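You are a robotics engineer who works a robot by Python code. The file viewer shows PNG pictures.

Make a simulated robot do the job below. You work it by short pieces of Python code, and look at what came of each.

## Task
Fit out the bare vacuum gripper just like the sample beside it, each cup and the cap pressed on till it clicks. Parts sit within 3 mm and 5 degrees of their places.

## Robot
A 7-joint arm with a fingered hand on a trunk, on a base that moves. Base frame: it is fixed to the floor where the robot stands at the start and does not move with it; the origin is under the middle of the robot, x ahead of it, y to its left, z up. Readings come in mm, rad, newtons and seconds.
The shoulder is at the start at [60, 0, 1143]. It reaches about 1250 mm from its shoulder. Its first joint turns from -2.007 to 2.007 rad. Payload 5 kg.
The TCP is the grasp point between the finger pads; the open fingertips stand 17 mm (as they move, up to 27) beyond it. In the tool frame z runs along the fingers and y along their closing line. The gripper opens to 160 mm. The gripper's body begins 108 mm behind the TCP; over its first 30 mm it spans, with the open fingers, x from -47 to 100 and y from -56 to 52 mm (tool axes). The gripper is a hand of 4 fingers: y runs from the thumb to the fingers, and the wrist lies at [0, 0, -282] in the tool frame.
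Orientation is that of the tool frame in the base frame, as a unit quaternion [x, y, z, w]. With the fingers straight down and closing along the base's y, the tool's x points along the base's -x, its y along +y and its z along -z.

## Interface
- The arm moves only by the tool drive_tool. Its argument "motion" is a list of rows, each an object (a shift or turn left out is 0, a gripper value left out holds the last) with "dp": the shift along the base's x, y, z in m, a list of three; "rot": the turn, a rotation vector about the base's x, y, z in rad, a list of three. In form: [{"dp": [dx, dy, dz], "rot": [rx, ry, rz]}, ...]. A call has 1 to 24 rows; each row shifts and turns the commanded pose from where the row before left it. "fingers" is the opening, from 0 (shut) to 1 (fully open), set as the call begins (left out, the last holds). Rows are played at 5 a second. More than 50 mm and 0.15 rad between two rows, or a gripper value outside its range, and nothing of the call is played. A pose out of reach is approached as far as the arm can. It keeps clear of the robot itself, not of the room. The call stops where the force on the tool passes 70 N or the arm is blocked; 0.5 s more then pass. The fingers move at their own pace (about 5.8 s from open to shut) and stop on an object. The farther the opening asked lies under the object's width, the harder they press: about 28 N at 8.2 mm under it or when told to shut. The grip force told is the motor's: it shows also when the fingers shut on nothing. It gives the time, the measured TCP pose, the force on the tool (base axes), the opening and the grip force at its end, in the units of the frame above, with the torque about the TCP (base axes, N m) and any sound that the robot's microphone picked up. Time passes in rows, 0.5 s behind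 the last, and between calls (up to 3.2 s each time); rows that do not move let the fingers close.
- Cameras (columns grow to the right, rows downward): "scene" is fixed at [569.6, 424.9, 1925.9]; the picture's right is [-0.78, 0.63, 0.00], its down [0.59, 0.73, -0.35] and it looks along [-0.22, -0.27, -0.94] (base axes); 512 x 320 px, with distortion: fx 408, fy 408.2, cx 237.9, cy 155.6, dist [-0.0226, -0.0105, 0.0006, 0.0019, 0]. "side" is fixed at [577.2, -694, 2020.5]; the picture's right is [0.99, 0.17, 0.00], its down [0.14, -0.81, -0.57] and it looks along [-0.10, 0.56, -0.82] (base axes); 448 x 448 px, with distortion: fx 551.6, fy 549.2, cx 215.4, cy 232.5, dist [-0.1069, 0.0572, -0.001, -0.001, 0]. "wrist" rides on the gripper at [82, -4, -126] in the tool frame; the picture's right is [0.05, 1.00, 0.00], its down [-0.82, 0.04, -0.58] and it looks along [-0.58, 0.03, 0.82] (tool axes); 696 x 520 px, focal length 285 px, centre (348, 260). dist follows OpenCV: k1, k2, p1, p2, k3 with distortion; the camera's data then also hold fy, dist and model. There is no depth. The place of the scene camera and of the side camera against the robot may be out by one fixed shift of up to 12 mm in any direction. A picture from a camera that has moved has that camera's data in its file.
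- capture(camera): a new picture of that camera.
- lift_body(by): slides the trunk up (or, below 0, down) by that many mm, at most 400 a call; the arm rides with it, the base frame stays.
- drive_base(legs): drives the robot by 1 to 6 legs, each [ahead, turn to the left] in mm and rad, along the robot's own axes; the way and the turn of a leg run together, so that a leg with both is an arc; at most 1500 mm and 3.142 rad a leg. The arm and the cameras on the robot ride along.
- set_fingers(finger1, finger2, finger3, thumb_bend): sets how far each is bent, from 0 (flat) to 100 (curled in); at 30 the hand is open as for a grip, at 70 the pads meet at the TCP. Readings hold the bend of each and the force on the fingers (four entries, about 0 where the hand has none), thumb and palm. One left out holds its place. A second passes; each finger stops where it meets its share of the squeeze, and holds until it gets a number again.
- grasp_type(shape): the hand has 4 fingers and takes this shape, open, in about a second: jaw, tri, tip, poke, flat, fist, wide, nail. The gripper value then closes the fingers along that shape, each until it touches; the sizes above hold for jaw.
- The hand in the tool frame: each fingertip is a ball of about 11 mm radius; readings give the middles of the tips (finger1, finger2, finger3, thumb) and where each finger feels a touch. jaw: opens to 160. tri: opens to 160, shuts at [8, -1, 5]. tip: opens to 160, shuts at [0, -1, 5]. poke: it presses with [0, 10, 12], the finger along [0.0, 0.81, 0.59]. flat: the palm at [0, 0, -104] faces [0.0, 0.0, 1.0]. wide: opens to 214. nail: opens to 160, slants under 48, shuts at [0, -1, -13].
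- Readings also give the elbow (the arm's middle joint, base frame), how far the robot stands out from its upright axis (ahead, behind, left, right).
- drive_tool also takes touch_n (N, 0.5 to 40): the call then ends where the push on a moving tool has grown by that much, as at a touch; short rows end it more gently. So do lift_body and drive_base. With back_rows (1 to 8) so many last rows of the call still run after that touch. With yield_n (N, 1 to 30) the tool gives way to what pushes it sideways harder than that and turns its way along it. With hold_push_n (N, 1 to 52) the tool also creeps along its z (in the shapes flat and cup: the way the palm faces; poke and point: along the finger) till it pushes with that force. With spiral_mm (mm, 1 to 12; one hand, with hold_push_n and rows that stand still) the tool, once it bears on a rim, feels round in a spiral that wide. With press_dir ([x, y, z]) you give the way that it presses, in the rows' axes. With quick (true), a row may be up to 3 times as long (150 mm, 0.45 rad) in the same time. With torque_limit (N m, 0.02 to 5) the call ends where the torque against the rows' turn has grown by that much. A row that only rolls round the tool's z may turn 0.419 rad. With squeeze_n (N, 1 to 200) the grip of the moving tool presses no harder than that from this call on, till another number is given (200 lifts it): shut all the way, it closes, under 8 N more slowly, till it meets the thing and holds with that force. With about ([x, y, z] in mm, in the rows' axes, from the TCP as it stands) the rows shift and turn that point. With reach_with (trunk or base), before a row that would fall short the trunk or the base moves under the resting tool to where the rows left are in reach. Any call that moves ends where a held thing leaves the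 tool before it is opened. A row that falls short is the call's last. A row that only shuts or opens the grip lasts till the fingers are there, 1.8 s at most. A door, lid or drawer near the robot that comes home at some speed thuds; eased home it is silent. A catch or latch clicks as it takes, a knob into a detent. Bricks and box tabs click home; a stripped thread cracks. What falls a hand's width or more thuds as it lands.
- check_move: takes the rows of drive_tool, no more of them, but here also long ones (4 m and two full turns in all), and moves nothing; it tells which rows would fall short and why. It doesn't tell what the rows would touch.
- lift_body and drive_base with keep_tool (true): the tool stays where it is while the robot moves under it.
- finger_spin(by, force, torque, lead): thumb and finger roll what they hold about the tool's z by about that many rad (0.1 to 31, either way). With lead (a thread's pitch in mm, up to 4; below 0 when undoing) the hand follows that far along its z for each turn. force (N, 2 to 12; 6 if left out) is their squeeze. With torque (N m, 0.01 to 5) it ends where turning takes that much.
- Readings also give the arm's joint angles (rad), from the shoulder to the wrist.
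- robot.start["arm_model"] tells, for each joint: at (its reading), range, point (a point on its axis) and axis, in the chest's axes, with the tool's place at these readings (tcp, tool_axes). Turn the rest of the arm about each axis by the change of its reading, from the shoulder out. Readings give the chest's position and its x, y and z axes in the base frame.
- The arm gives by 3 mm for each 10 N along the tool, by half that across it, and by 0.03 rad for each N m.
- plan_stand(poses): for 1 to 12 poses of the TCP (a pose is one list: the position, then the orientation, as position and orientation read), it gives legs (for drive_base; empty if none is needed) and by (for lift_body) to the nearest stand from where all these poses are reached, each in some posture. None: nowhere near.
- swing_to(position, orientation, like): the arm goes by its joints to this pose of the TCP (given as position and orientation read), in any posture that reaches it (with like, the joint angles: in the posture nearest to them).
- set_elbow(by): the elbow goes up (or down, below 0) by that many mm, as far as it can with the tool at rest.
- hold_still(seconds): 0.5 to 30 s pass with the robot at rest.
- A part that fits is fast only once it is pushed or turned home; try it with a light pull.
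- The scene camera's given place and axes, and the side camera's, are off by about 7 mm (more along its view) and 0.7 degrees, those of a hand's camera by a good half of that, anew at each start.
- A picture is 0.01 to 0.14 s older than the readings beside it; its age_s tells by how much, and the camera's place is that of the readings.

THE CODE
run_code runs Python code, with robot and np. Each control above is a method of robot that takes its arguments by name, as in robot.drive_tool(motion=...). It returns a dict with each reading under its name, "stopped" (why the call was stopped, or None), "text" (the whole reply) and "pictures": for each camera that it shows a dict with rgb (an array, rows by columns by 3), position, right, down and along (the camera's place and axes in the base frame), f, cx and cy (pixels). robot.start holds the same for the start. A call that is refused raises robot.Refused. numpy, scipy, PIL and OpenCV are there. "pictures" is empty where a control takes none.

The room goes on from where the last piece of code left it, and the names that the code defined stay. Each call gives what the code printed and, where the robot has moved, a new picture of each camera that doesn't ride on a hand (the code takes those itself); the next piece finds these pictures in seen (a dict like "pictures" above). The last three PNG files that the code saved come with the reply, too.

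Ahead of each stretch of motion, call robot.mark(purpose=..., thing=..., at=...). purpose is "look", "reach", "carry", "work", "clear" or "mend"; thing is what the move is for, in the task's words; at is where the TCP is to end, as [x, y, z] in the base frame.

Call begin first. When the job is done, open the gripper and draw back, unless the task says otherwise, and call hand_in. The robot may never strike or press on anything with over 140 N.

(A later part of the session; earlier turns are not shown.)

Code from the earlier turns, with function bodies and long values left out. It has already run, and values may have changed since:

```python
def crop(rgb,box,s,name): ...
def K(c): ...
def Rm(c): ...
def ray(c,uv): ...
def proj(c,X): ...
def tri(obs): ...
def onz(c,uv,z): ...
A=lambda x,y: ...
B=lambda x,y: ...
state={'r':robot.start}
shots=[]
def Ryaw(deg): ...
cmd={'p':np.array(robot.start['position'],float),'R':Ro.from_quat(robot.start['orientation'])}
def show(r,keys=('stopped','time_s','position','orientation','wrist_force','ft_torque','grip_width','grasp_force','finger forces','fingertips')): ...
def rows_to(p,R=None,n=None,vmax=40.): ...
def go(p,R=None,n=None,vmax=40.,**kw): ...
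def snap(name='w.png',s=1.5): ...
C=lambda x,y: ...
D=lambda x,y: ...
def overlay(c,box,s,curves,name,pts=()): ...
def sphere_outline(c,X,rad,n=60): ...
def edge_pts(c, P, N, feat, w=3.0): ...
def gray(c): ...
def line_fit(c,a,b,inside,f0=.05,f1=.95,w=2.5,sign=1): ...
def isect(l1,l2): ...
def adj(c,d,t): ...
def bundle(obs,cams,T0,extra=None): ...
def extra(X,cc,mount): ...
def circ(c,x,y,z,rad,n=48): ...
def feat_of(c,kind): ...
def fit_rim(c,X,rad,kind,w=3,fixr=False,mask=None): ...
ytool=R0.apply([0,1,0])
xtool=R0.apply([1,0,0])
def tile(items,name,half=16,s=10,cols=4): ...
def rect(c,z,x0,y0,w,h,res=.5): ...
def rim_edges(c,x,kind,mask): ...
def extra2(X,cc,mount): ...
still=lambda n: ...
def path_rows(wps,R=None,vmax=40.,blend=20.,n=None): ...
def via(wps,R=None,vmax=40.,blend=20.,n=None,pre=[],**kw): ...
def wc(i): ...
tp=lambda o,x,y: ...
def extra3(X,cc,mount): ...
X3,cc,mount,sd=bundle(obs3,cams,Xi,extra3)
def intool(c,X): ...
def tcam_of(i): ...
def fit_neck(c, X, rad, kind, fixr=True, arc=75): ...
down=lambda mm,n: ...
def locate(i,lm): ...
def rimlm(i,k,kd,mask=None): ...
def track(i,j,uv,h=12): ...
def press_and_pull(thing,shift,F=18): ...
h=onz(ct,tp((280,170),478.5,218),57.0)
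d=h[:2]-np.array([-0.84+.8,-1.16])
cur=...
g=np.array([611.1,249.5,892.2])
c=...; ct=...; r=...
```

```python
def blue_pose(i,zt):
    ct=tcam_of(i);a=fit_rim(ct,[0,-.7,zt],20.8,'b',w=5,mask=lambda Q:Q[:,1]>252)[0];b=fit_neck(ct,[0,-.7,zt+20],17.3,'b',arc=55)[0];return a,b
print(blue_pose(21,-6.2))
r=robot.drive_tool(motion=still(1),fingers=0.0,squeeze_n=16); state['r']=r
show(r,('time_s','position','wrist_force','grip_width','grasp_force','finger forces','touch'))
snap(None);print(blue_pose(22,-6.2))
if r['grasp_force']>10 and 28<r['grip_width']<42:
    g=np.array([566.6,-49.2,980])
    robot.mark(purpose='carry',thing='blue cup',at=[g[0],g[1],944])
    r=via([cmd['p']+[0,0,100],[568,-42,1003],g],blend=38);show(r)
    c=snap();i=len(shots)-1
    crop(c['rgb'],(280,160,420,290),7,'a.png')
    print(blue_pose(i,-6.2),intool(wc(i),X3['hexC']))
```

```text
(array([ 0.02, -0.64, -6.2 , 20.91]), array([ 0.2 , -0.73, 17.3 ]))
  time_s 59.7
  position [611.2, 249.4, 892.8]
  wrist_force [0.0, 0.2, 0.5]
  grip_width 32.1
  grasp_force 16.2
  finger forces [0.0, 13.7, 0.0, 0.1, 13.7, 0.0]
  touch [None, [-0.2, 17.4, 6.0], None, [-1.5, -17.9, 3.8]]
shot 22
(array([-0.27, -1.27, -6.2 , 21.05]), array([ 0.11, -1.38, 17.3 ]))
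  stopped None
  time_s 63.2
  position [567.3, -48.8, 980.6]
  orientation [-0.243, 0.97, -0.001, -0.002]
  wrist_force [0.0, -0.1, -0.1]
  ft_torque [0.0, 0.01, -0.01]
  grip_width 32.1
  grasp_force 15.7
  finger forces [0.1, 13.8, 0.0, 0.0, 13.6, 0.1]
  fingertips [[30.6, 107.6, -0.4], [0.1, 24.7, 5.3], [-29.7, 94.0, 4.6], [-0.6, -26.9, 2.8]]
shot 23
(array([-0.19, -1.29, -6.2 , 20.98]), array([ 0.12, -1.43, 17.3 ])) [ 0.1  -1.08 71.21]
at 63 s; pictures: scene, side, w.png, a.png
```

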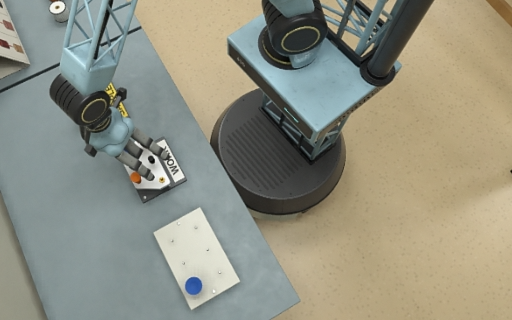

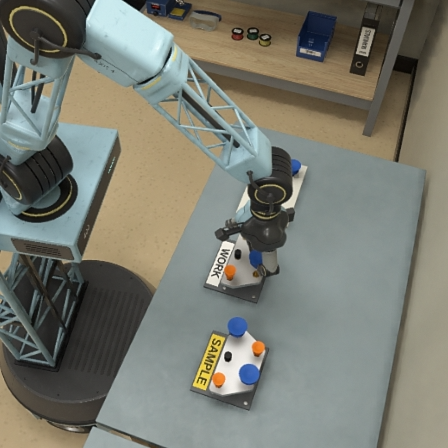

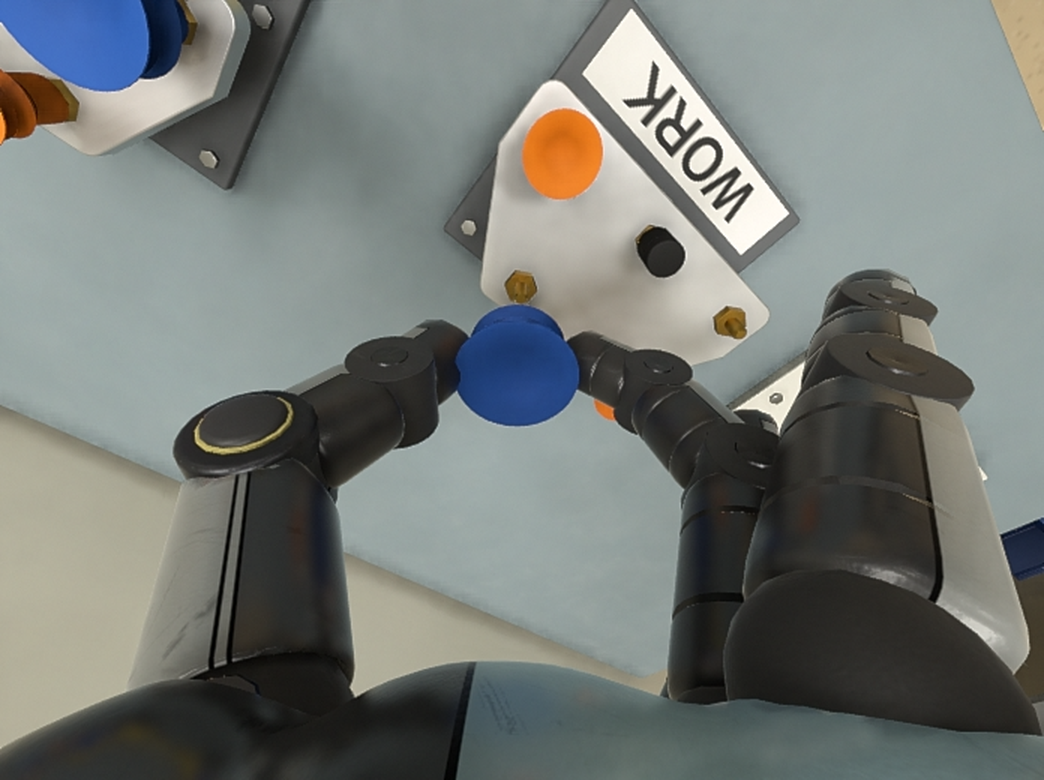

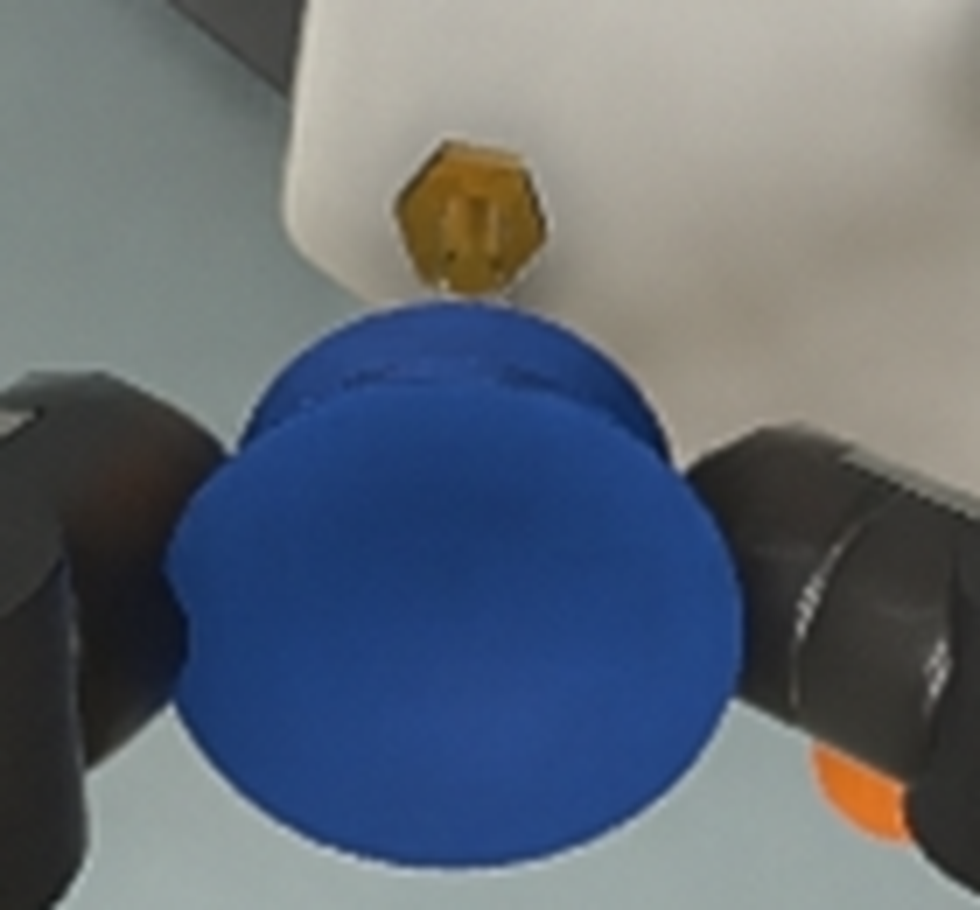

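```python
ct=tcam_of(23)
h=onz(ct,tp((280,160),471,222),71.2);print(h)
d=h[:2]-np.array([0.1,-1.35]);print(d)
if np.linalg.norm(d)<3.5:
    g=cmd['p']+xtool*d[0]+ytool*d[1]+[0,0,-21.5]
    r=robot.drive_tool(motion=rows_to(g,n=3)+down(1.5,11),touch_n=4,squeeze_n=26);state['r']=r
    cmd['p']=g+[0,0,-16.5];print(cmd['p']);show(r)
    c=snap();print(blue_pose(24,-6.2))
```

```text
[ 0.24 -0.96 71.2 ]
[0.14 0.39]
[566.3  -48.92 942.  ]
  stopped stopped in row 14: the force on the tool changed by as much as was asked; the commanded pose now lies on the row's line, as far along as the tool got
  time_s 67.1
  position [565.9, -49.2, 944.5]
  orientation [-0.243, 0.97, -0.001, -0.001]
  wrist_force [-0.7, 0.0, -0.8]
  ft_torque [0.02, 0.04, 0.0]
  grip_width 31.8
  grasp_force 26.1
  finger forces [0.1, 23.4, 0.1, 0.0, 23.3, 0.0]
  fingertips [[30.6, 107.6, -0.4], [-0.4, 24.9, 4.7], [-29.9, 93.9, 4.1], [-0.3, -26.2, 2.8]]
shot 24
(array([-0.32, -0.83, -6.2 , 21.  ]), array([ 0.05, -0.97, 17.3 ]))
at 67 s; pictures: scene, side, w.png
```

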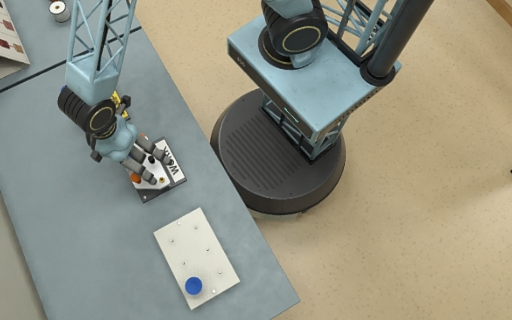

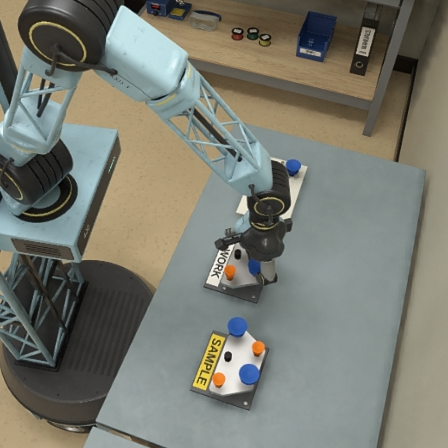

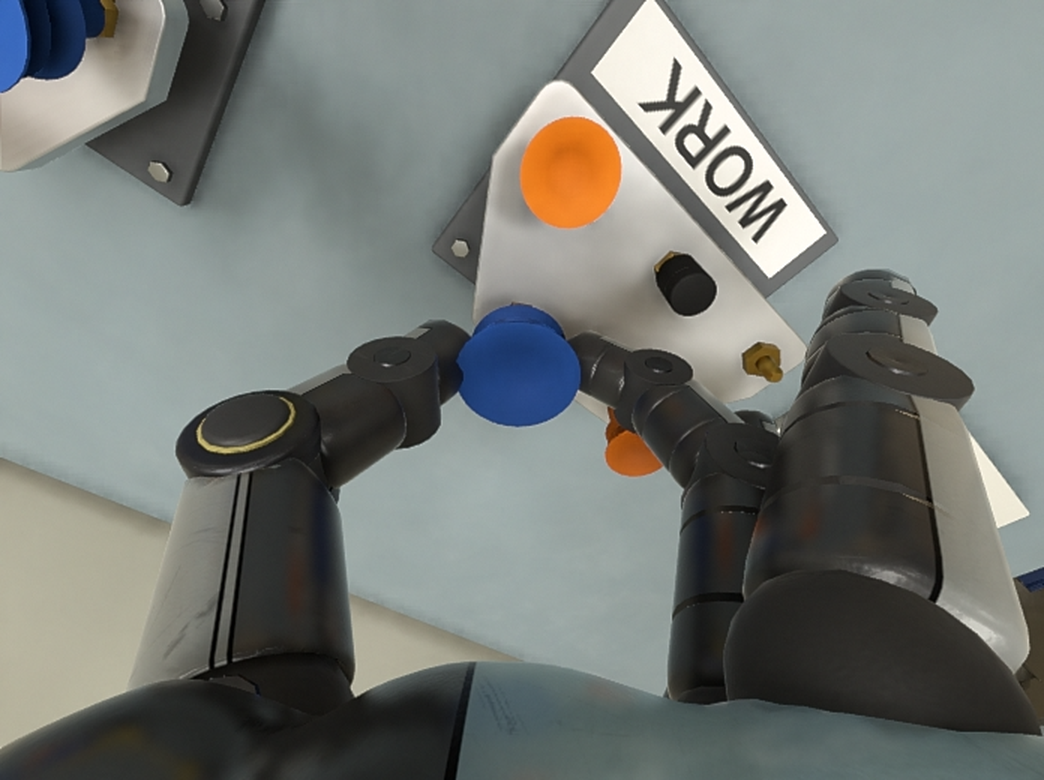

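```python
press_and_pull('blue cup',[0,0,0])
```

```text
stopped None
  position [565.6, -49.7, 942.7]
  wrist_force [-2.4, -1.1, 18.1]
  mean force [-1.56, -0.7, 15.35]
  grip_width 32.2
  finger forces [0.0, 27.1, 0.0, 0.0, 26.9, 0.1]
  touch [None, [-0.3, 18.1, 5.2], None, [-0.5, -16.5, 2.5]]
shot 25
at 68 s; pictures: scene, side, a.png
```

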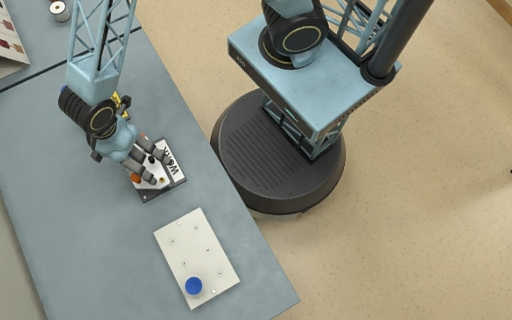

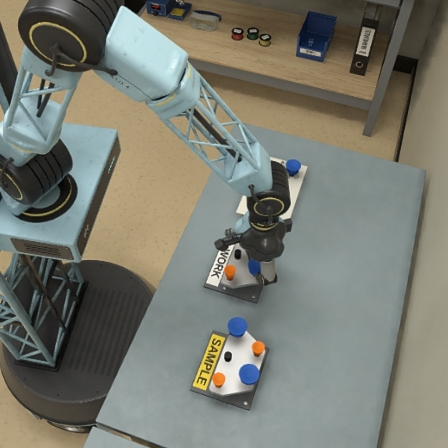

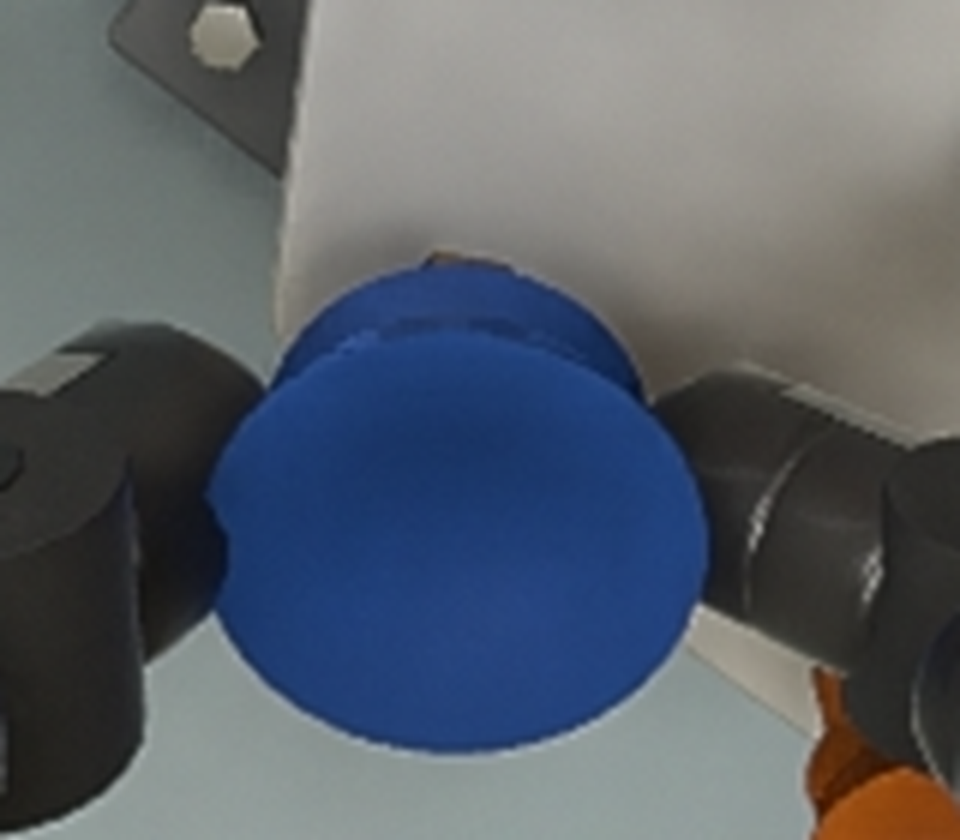

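```python
print(r.get('heard'),blue_pose(25,-6.2))
if not r.get('heard'):
    press_and_pull('blue cup',[0,0,0],F=27)
```

```text
snap (array([-0.94, -0.6 , -6.2 , 21.21]), array([-0.34, -0.67, 17.3 ]))
at 68 s; pictures: none, as the robot has not moved
```

```python
d=(18+5.5)/2.26
r=robot.drive_tool(motion=down(-d/3,3)+still(1));state['r']=r
show(r,('stopped','position','wrist_force','grip_width','finger forces','heard'))
if r['wrist_force'][2]<-3 and not r.get('heard'):
    robot.mark(purpose='clear',thing='blue cup',at=[566.3,-49,985])
    r=robot.drive_tool(motion=still(1),fingers=0.32);state['r']=r;show(r,('time_s','position','wrist_force','grip_width','heard'))
    cmd['p']=np.array([566.3,-48.9,r['position'][2]+1.2])
    R1=Ryaw(16);x1=R1.apply([1,0,0]);y1=R1.apply([0,1,0])
    g=np.array([622.0,312.9,892.2])
    robot.mark(purpose='reach',thing='blue cup',at=g.tolist())
    if r['grip_width']>46:
        r=via([cmd['p']+[0,0,50],[595,130,985],g+[0,0,62],g],R=R1,blend=22,fingers=0.36);show(r);print(cmd['p'],r.get('heard'))
        c=snap();i=len(shots)-1
        b=intool(wc(i),X3['t_b2']);print(b,blue_pose(i,b[2]))
```

```text
stopped None
  position [566.9, -49.4, 945.2]
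  wrist_force [0.3, 0.8, -7.3]
  grip_width 31.6
  finger forces [0.0, 22.7, 0.1, 0.0, 22.4, 0.0]
  time_s 71.4
  position [566.9, -49.4, 945.2]
  wrist_force [0.0, 0.7, -0.7]
  grip_width 52.5
  stopped None
  time_s 75.6
  position [622.4, 313.2, 892.5]
  orientation [-0.139, 0.99, 0.0, -0.002]
  wrist_force [0.8, 0.9, 0.1]
  ft_torque [-0.02, 0.04, 0.0]
  grip_width 58.3
  grasp_force 0.1
  finger forces [0.1, 0.0, 0.1, 0.0, 0.0, 0.1]
  fingertips [[29.8, 124.7, -15.0], [0.4, 39.7, 6.8], [-30.2, 124.1, -15.8], [-0.6, -42.6, 4.4]]
[622.  312.9 892.2] None
shot 26
[ 1.16 -2.01 -7.12] (array([ 1.74, -0.32, -7.12, 20.77]), array([ 1.72, -0.36, 17.3 ]))
at 76 s; pictures: scene, side, w.png
```

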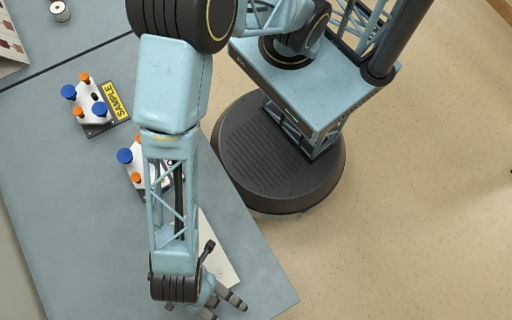

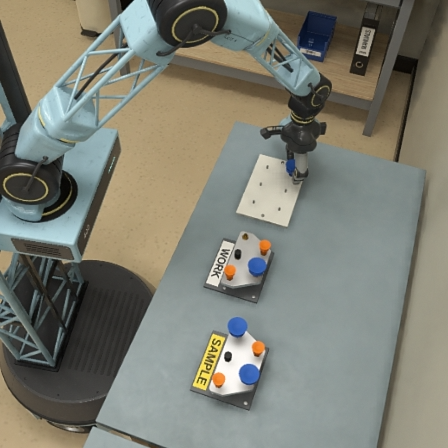

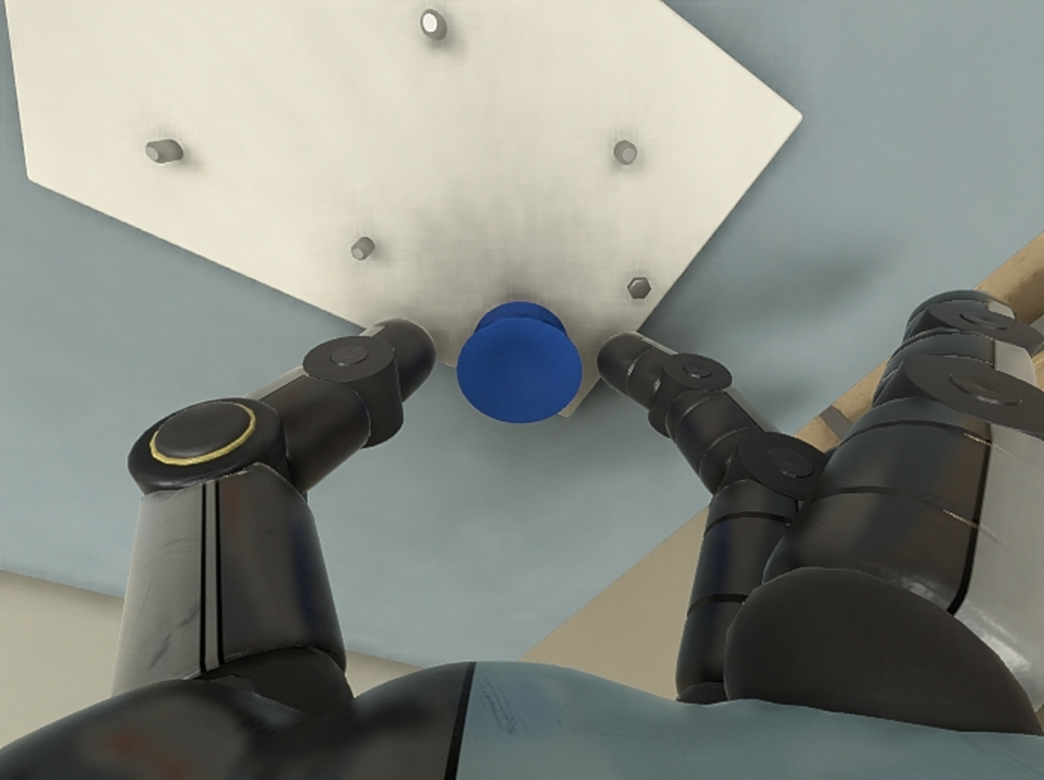

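```python
g=cmd['p']+x1*1.3+y1*0.6
r=robot.drive_tool(motion=rows_to(g,n=1)+still(5),fingers=0.0,squeeze_n=16); state['r']=r;cmd['p']=g
show(r,('time_s','position','wrist_force','grip_width','grasp_force','finger forces','touch'))
snap(None);print(blue_pose(27,-6.7))
if r['grasp_force']>10 and 28<r['grip_width']<42:
    g=np.array([527.1,50.9,980])
    robot.mark(purpose='carry',thing='blue cup',at=[g[0],g[1],944])
    r=via([cmd['p']+[0,0,65],[532,65,995],g],blend=35);show(r)
    c=snap();i=len(shots)-1
    crop(c['rgb'],(280,160,420,290),7,'a.png')
    print(blue_pose(i,-6.7),intool(wc(i),X3['hexA']))
```

```text
time_s 77.3
  position [621.0, 314.2, 893.0]
  wrist_force [-0.3, 0.6, 0.0]
  grip_width 30.7
  grasp_force 16.0
  finger forces [0.0, 14.1, 0.0, 0.0, 13.1, 0.1]
  touch [None, [-1.2, 16.2, 6.7], None, [1.2, -19.5, 2.6]]
shot 27
(array([-1.54, -2.36, -6.7 , 20.93]), array([-0.92, -2.41, 17.3 ]))
  stopped None
  time_s 80.3
  position [526.5, 51.5, 980.0]
  orientation [-0.138, 0.99, 0.0, -0.002]
  wrist_force [0.3, -0.4, 0.8]
  ft_torque [-0.01, 0.01, 0.03]
  grip_width 30.7
  grasp_force 16.1
  finger forces [0.0, 14.6, 0.0, 0.1, 14.6, 0.0]
  fingertips [[30.0, 95.0, 4.1], [0.3, 24.1, 6.4], [-30.2, 94.7, 4.7], [0.8, -29.5, 4.3]]
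shot 28
(array([-1.55, -2.41, -6.7 , 20.86]), array([-1.  , -2.47, 17.3 ])) [-0.29 -0.61 70.95]
at 80 s; pictures: scene, side, w.png, a.png
```

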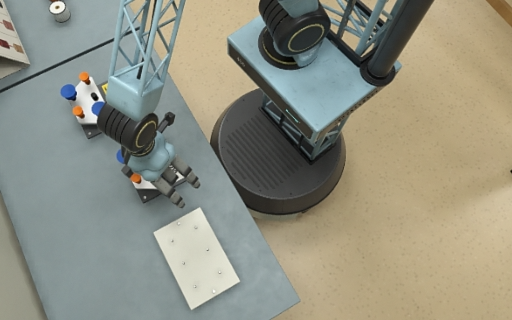

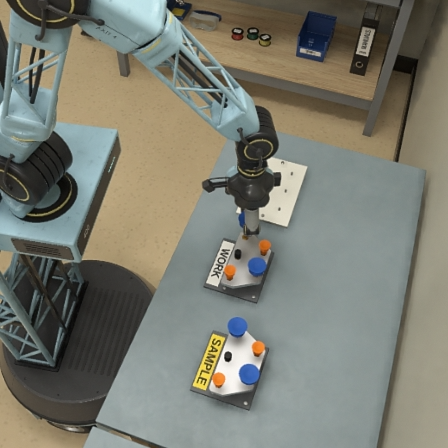

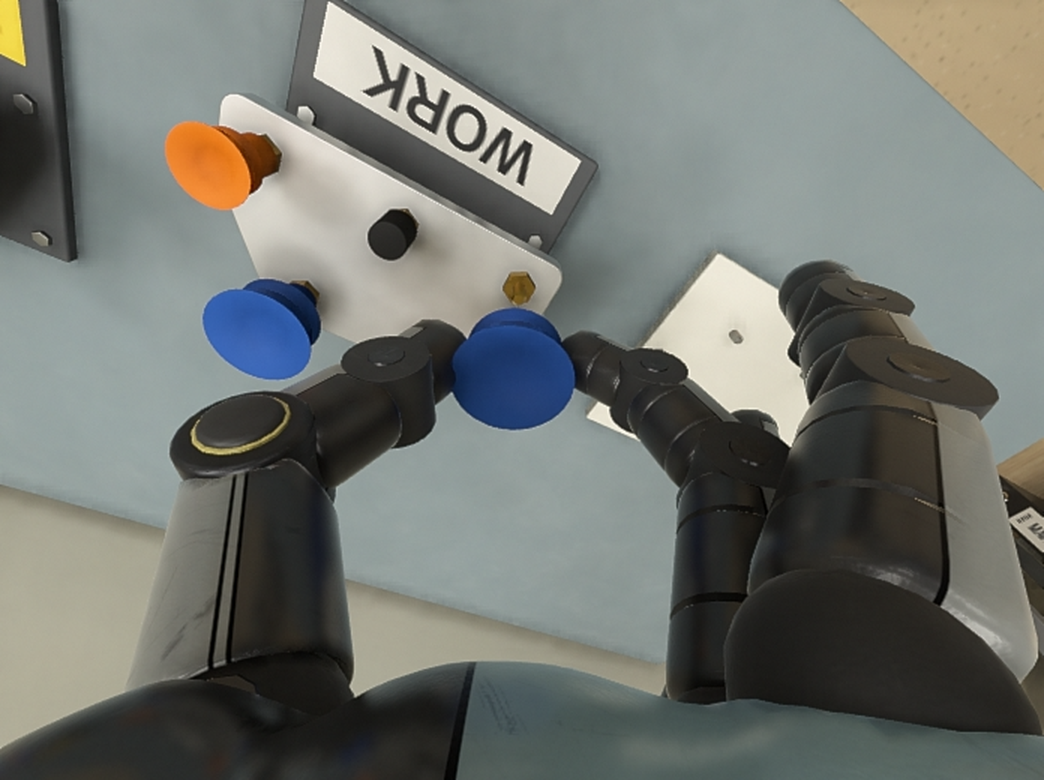

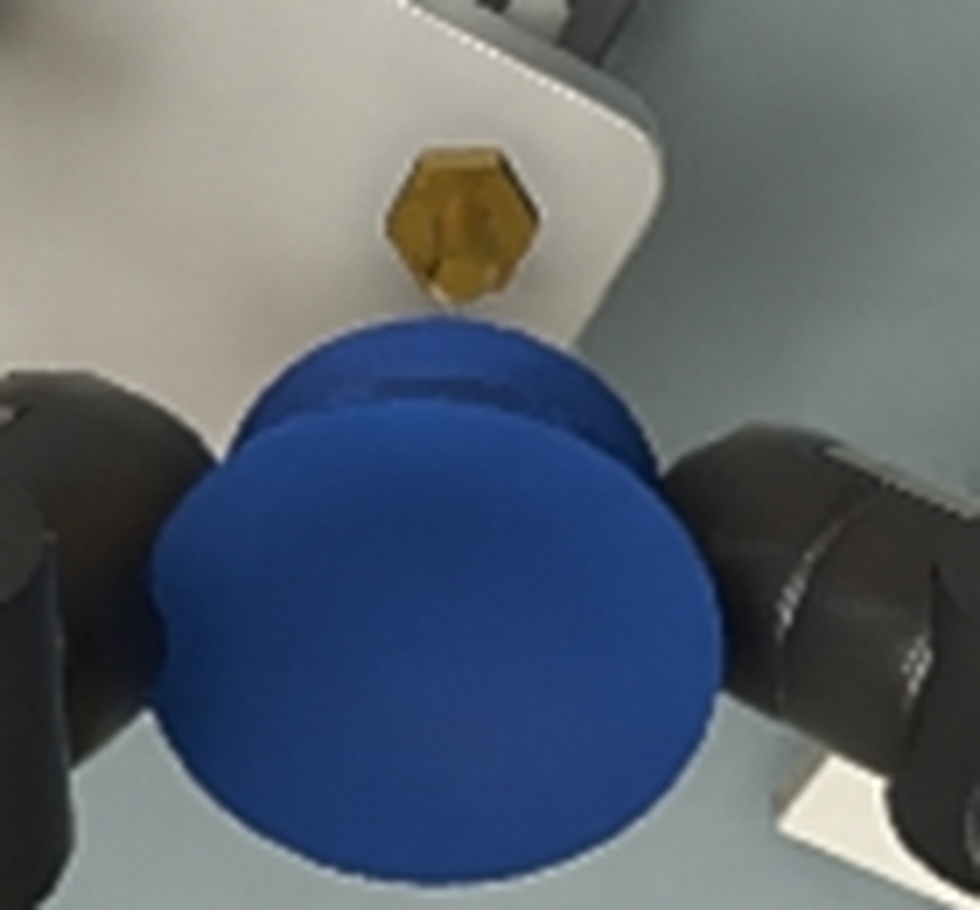

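```python
ct=tcam_of(28)
h=onz(ct,tp((280,160),463,228),71.1);print(h)
d=h[:2]-np.array([-0.7,-2.3]);print(d)
if np.linalg.norm(d)<3.5:
    g=cmd['p']+x1*d[0]+y1*d[1]+[0,0,-21.5]
    r=robot.drive_tool(motion=rows_to(g,n=3)+down(1.5,11),touch_n=4,squeeze_n=26);state['r']=r
    cmd['p']=g+[0,0,-16.5];print(cmd['p']);show(r);print('heard',r.get('heard'))
    c=snap();print(blue_pose(29,-6.7))
```

```text
[-0.42 -1.76 71.1 ]
[0.28 0.54]
[526.68  51.35 942.  ]
  stopped None
  time_s 83.6
  position [525.8, 51.4, 944.6]
  orientation [-0.138, 0.99, 0.0, -0.002]
  wrist_force [0.0, 0.3, 1.5]
  ft_torque [-0.02, 0.0, 0.03]
  grip_width 30.7
  grasp_force 26.4
  finger forces [0.0, 23.3, 0.0, 0.0, 23.3, 0.0]
  fingertips [[29.9, 94.1, 3.6], [0.3, 24.1, 6.4], [-30.2, 94.7, 4.7], [-0.8, -28.2, 3.4]]
heard None
shot 29
(array([-1.82, -2.07, -6.7 , 21.03]), array([-1.18, -2.21, 17.3 ]))
at 84 s; pictures: scene, side, w.png
```

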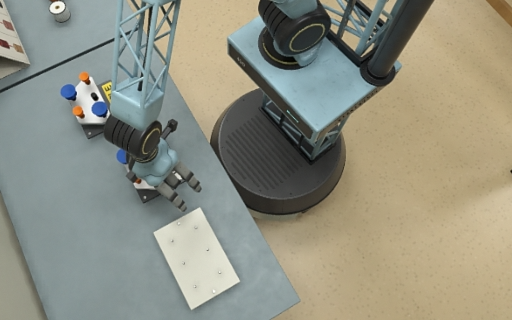

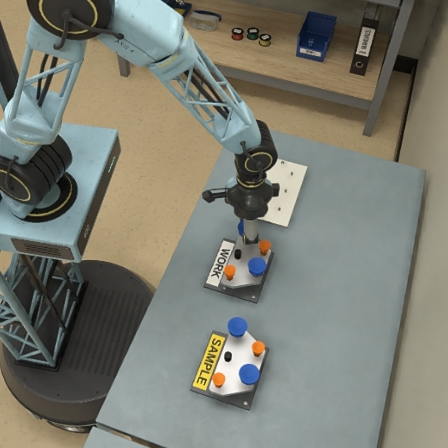

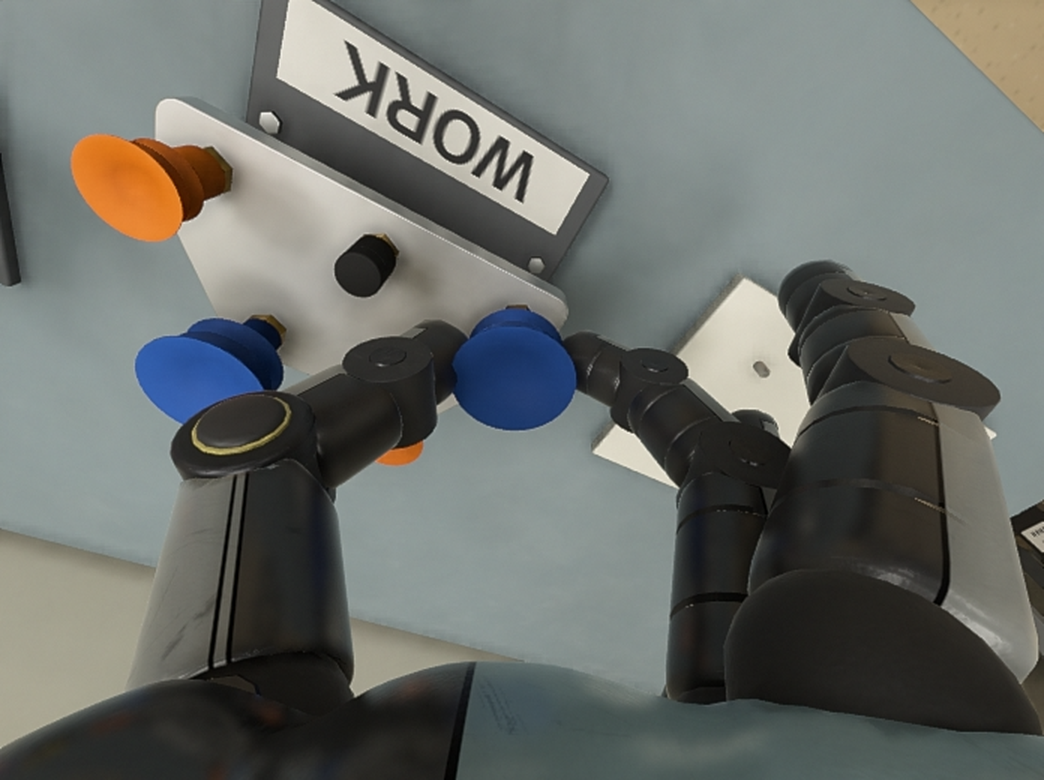

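```python
press_and_pull('blue cup',[0,0,0])
```

```text
stopped None
  position [525.8, 50.5, 941.4]
  wrist_force [-1.8, -0.2, 20.5]
  mean force [-1.76, -0.54, 14.29]
  grip_width 31.3
  finger forces [0.1, 28.4, 0.0, 0.0, 29.0, 0.1]
  touch [None, [-1.6, 17.0, 5.4], None, [1.5, -19.0, 3.1]]
  heard snap
shot 30
  stopped None
  position [525.9, 50.9, 946.3]
  wrist_force [-0.3, -0.5, -0.7]
  grip_width 30.8
  finger forces [0.0, 23.8, 0.0, 0.1, 24.1, 0.1]
  heard pop
shot 31
at 86 s; pictures: scene, side, a.png, b.png
```

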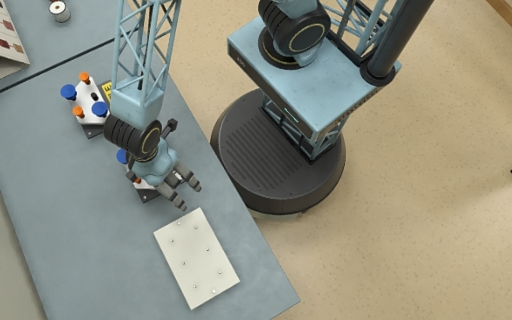

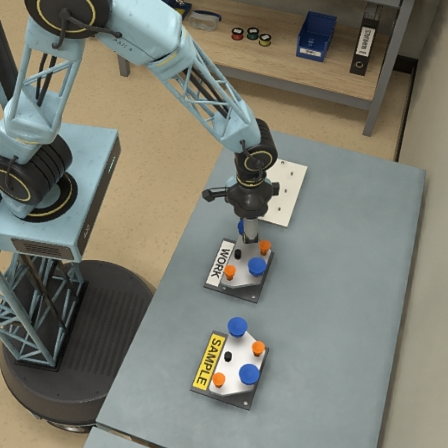

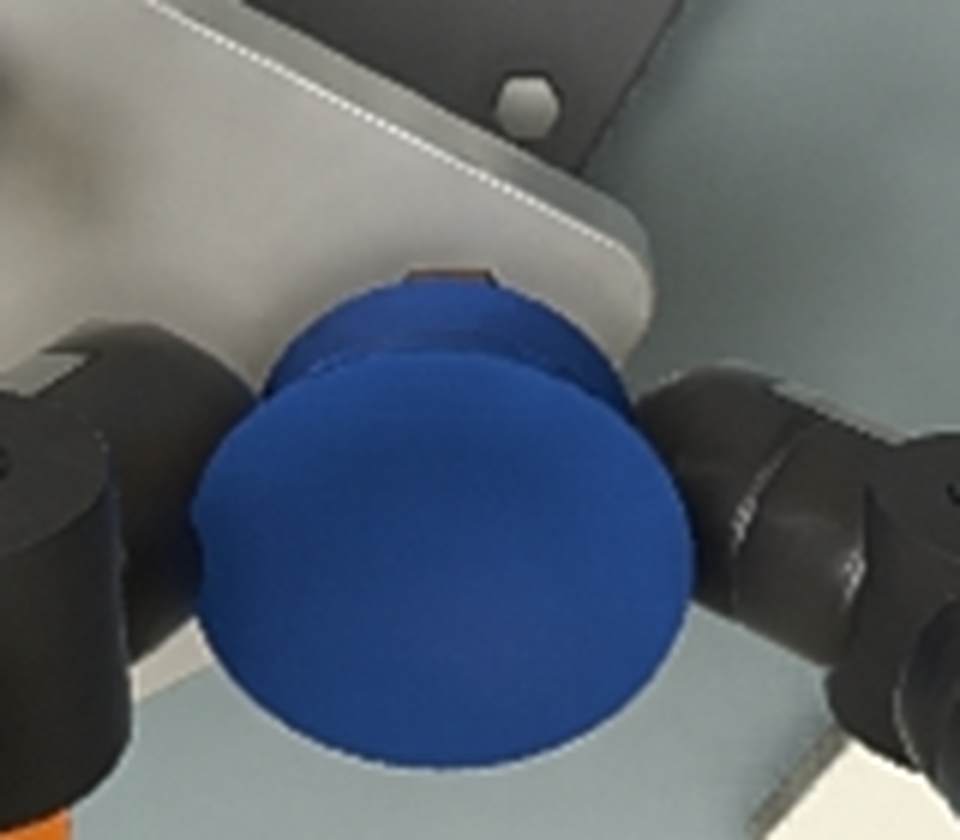

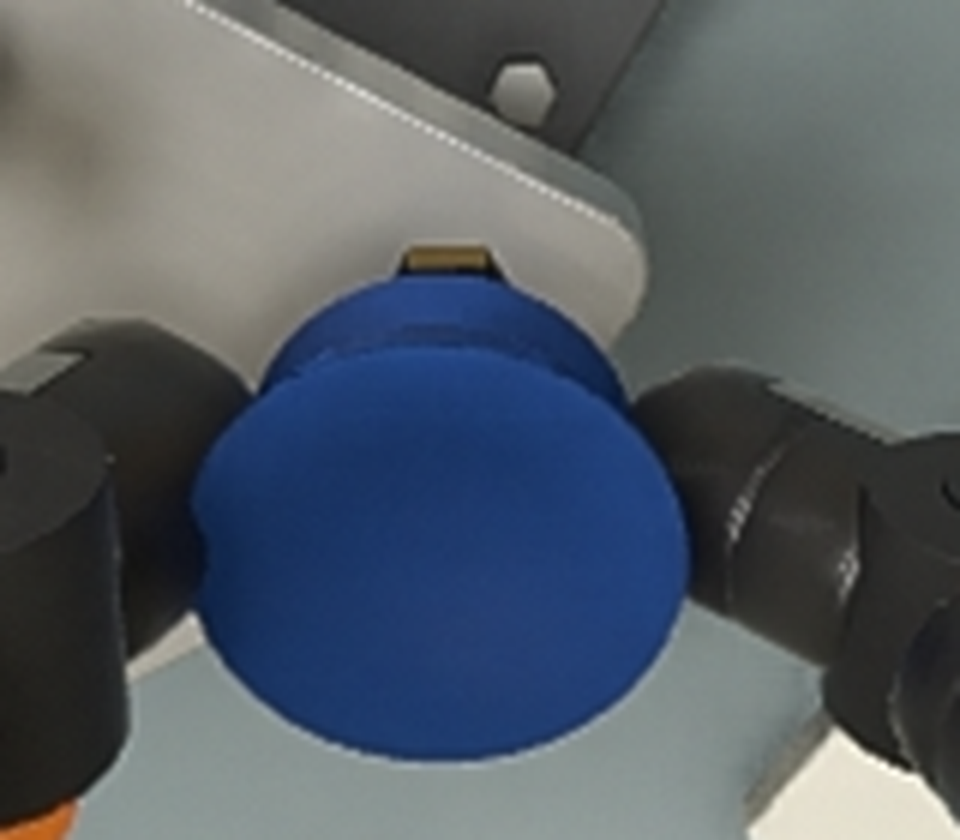

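```python
robot.mark(purpose='mend',thing='blue cup',at=[526,51,960])
cmd['p']=np.array([526.7,51.3,946.])
r=go(cmd['p']+[0,0,14],n=4);show(r,('stopped','position','wrist_force','heard'))
c=snap(None);crop(c['rgb'],(270,160,430,300),6,'a.png');a,b=blue_pose(32,-6.7);print(a,b)
if np.linalg.norm(a[:2]-b[:2])<1.2:
    robot.mark(purpose='mend',thing='blue cup',at=[526,51,943])
    r=robot.drive_tool(motion=down(2,9),touch_n=4);state['r']=r
    show(r,('stopped','position','wrist_force','heard'))
    c=snap(None);crop(c['rgb'],(270,160,430,300),6,'b.png');print(blue_pose(33,-6.7))
```

```text
stopped None
  position [525.7, 50.9, 961.6]
  wrist_force [0.1, -0.6, 0.0]
shot 32
[-1.74 -1.94 -6.7  21.1 ] [-1.13 -2.05 17.3 ]
  stopped stopped in row 9: the force on the tool changed by as much as was asked; the commanded pose now lies on the row's line, as far along as the tool got
  position [527.0, 51.3, 943.3]
  wrist_force [-0.4, -0.1, 1.8]
shot 33
(array([-1.81, -1.93, -6.7 , 21.07]), array([-1.19, -2.12, 17.3 ]))
at 90 s; pictures: scene, side, a.png, b.png
```

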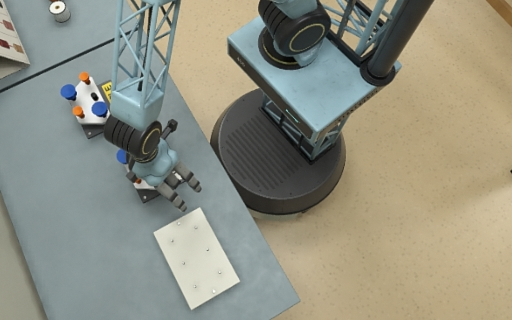

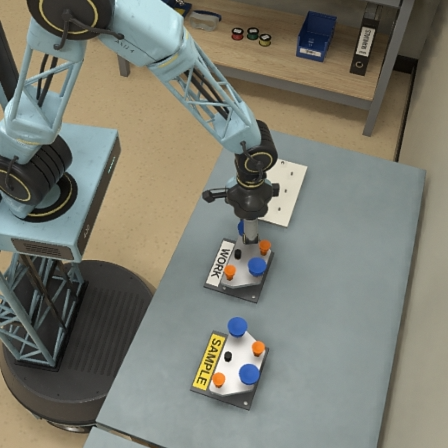

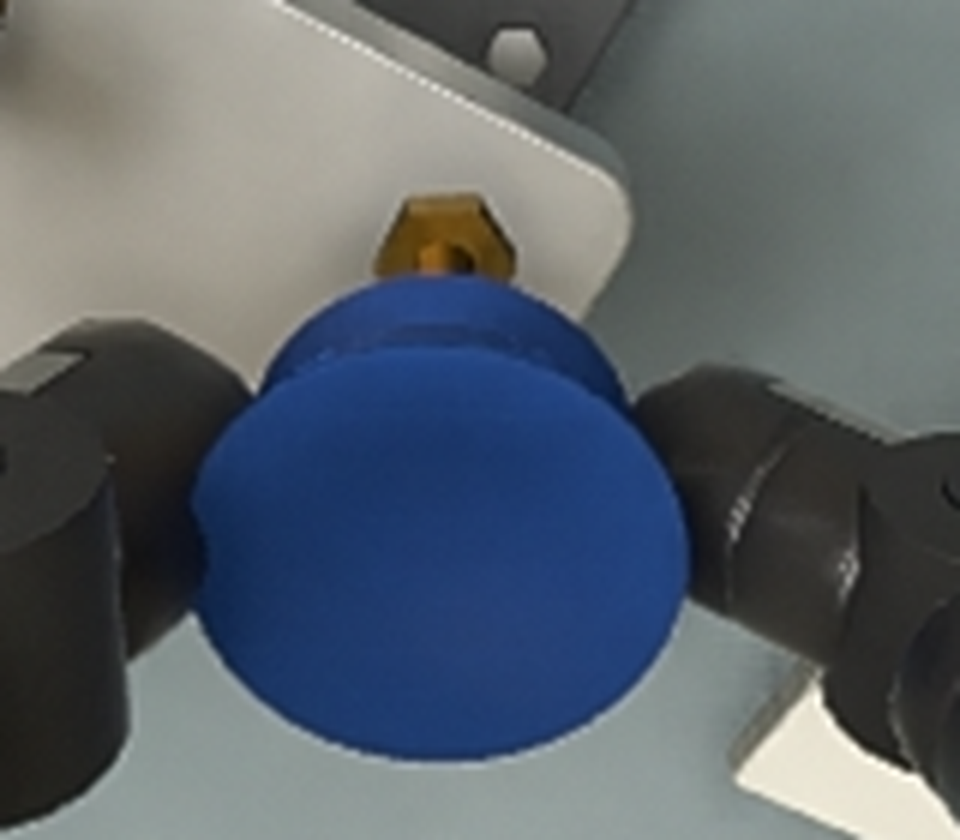

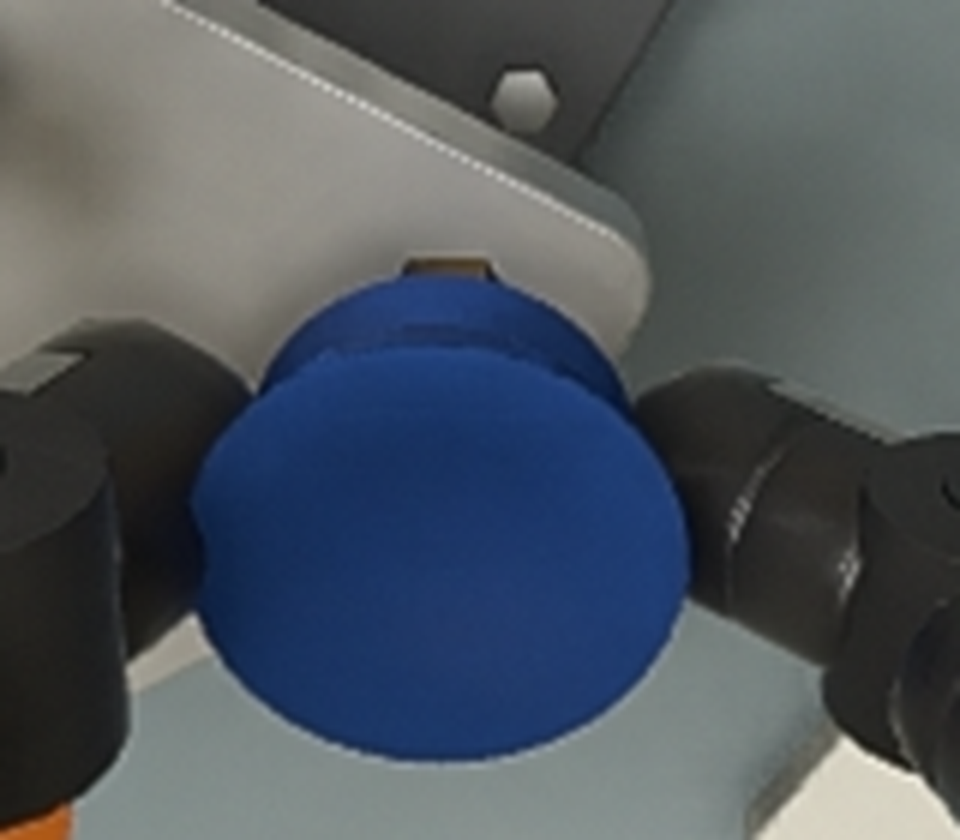

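```python
robot.mark(purpose='work',thing='blue cup',at=[526,51,942])
r=robot.drive_tool(motion=still(7),hold_push_n=20);state['r']=r
show(r,('stopped','position','wrist_force','mean force','heard'))
c=snap(None);crop(c['rgb'],(270,160,430,300),6,'a.png')
if r.get('heard'):
    d=(r['wrist_force'][2]+4.5)/2.42
    r=robot.drive_tool(motion=[{'dp':[0,0,d*k/1000]} for k in(.3,.35,.23,.12)]+still(2));state['r']=r
    show(r,('stopped','position','wrist_force','mean force','heard'))
    c=snap(None);crop(c['rgb'],(270,160,430,300),6,'b.png')
```

```text
stopped None
  position [526.4, 51.2, 941.9]
  wrist_force [-1.1, -0.7, 18.8]
  mean force [-2.08, -1.01, 15.97]
  heard snap
shot 34
  stopped None
  position [525.8, 51.3, 941.9]
  wrist_force [-0.5, 0.2, -6.2]
  mean force [-0.19, -0.34, -5.61]
shot 35
at 93 s; pictures: scene, side, a.png, b.png
```

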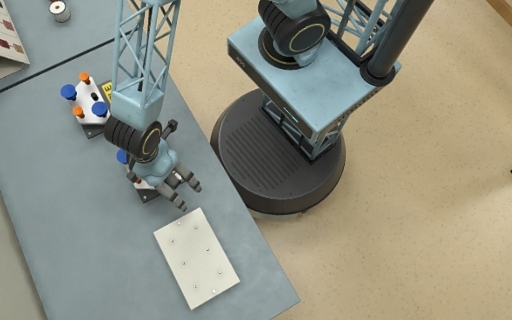

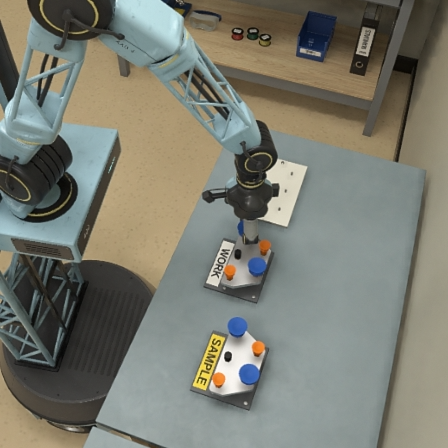

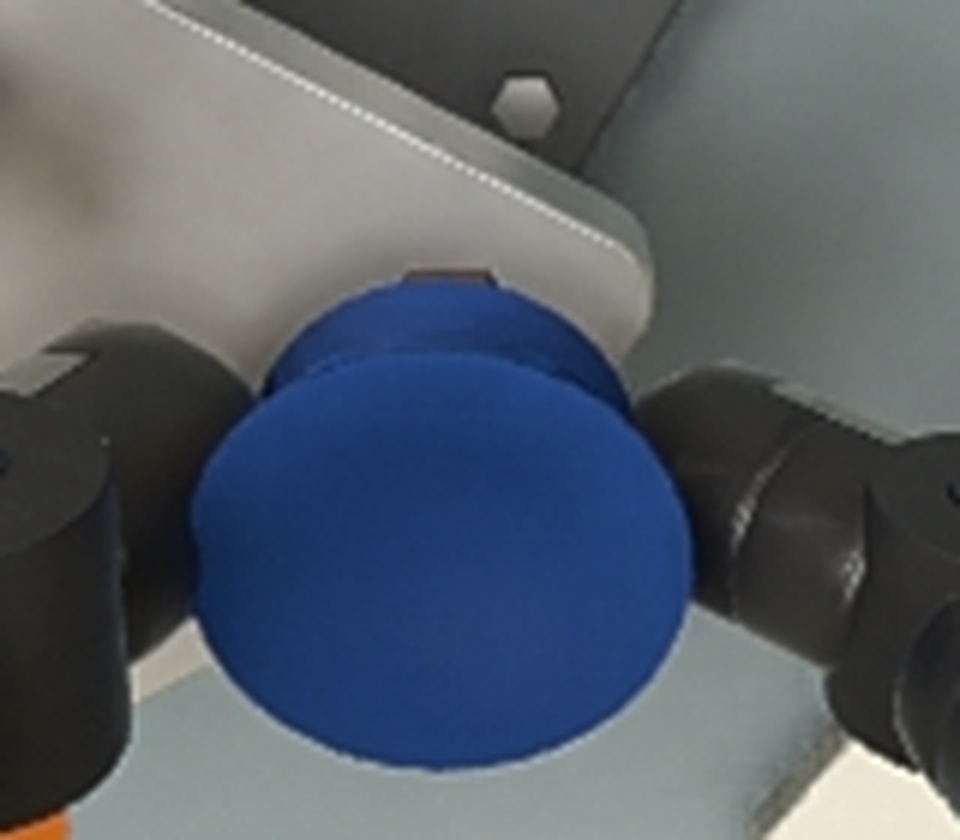

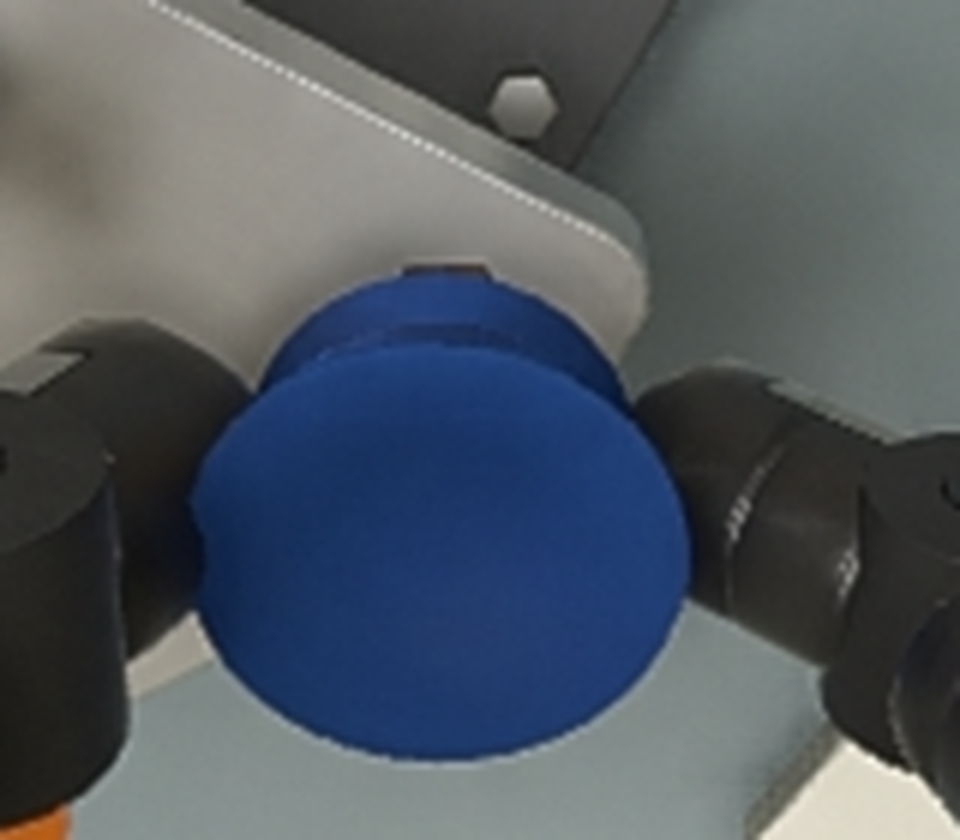

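```python
robot.mark(purpose='clear',thing='blue cup',at=[470,70,1090])
r=robot.drive_tool(motion=still(1),fingers=0.32);state['r']=r;show(r,('time_s','position','wrist_force','grip_width','heard'))
cmd['p']=np.array([526.7,51.3,944.])
if r['grip_width']>46 and not r.get('heard'):
    r=via([cmd['p']+[0,0,70],[470,70,1090]],blend=30,n=12,fingers=1.0);show(r);print(r.get('heard'))
    c=snap()
    crop(robot.capture(camera='side')['pictures']['side']['rgb'],(170,200,300,420),5,'a.png')
```

```text
time_s 95.1
  position [525.9, 51.4, 941.8]
  wrist_force [-0.1, -0.5, -0.6]
  grip_width 50.8
  stopped None
  time_s 97.9
  position [468.5, 69.8, 1090.2]
  orientation [-0.137, 0.991, -0.002, 0.0]
  wrist_force [0.2, -0.3, 0.2]
  ft_torque [0.04, -0.02, -0.01]
  grip_width 160.0
  grasp_force 0.0
  finger forces [0.0, 0.0, 0.1, 0.0, 0.0, 0.0]
  fingertips [[30.2, 124.6, -15.1], [-1.0, 90.6, 5.8], [-30.1, 124.6, -14.7], [-0.2, -94.0, 3.8]]
None
shot 36
at 98 s; pictures: scene, side, w.png, a.png
```

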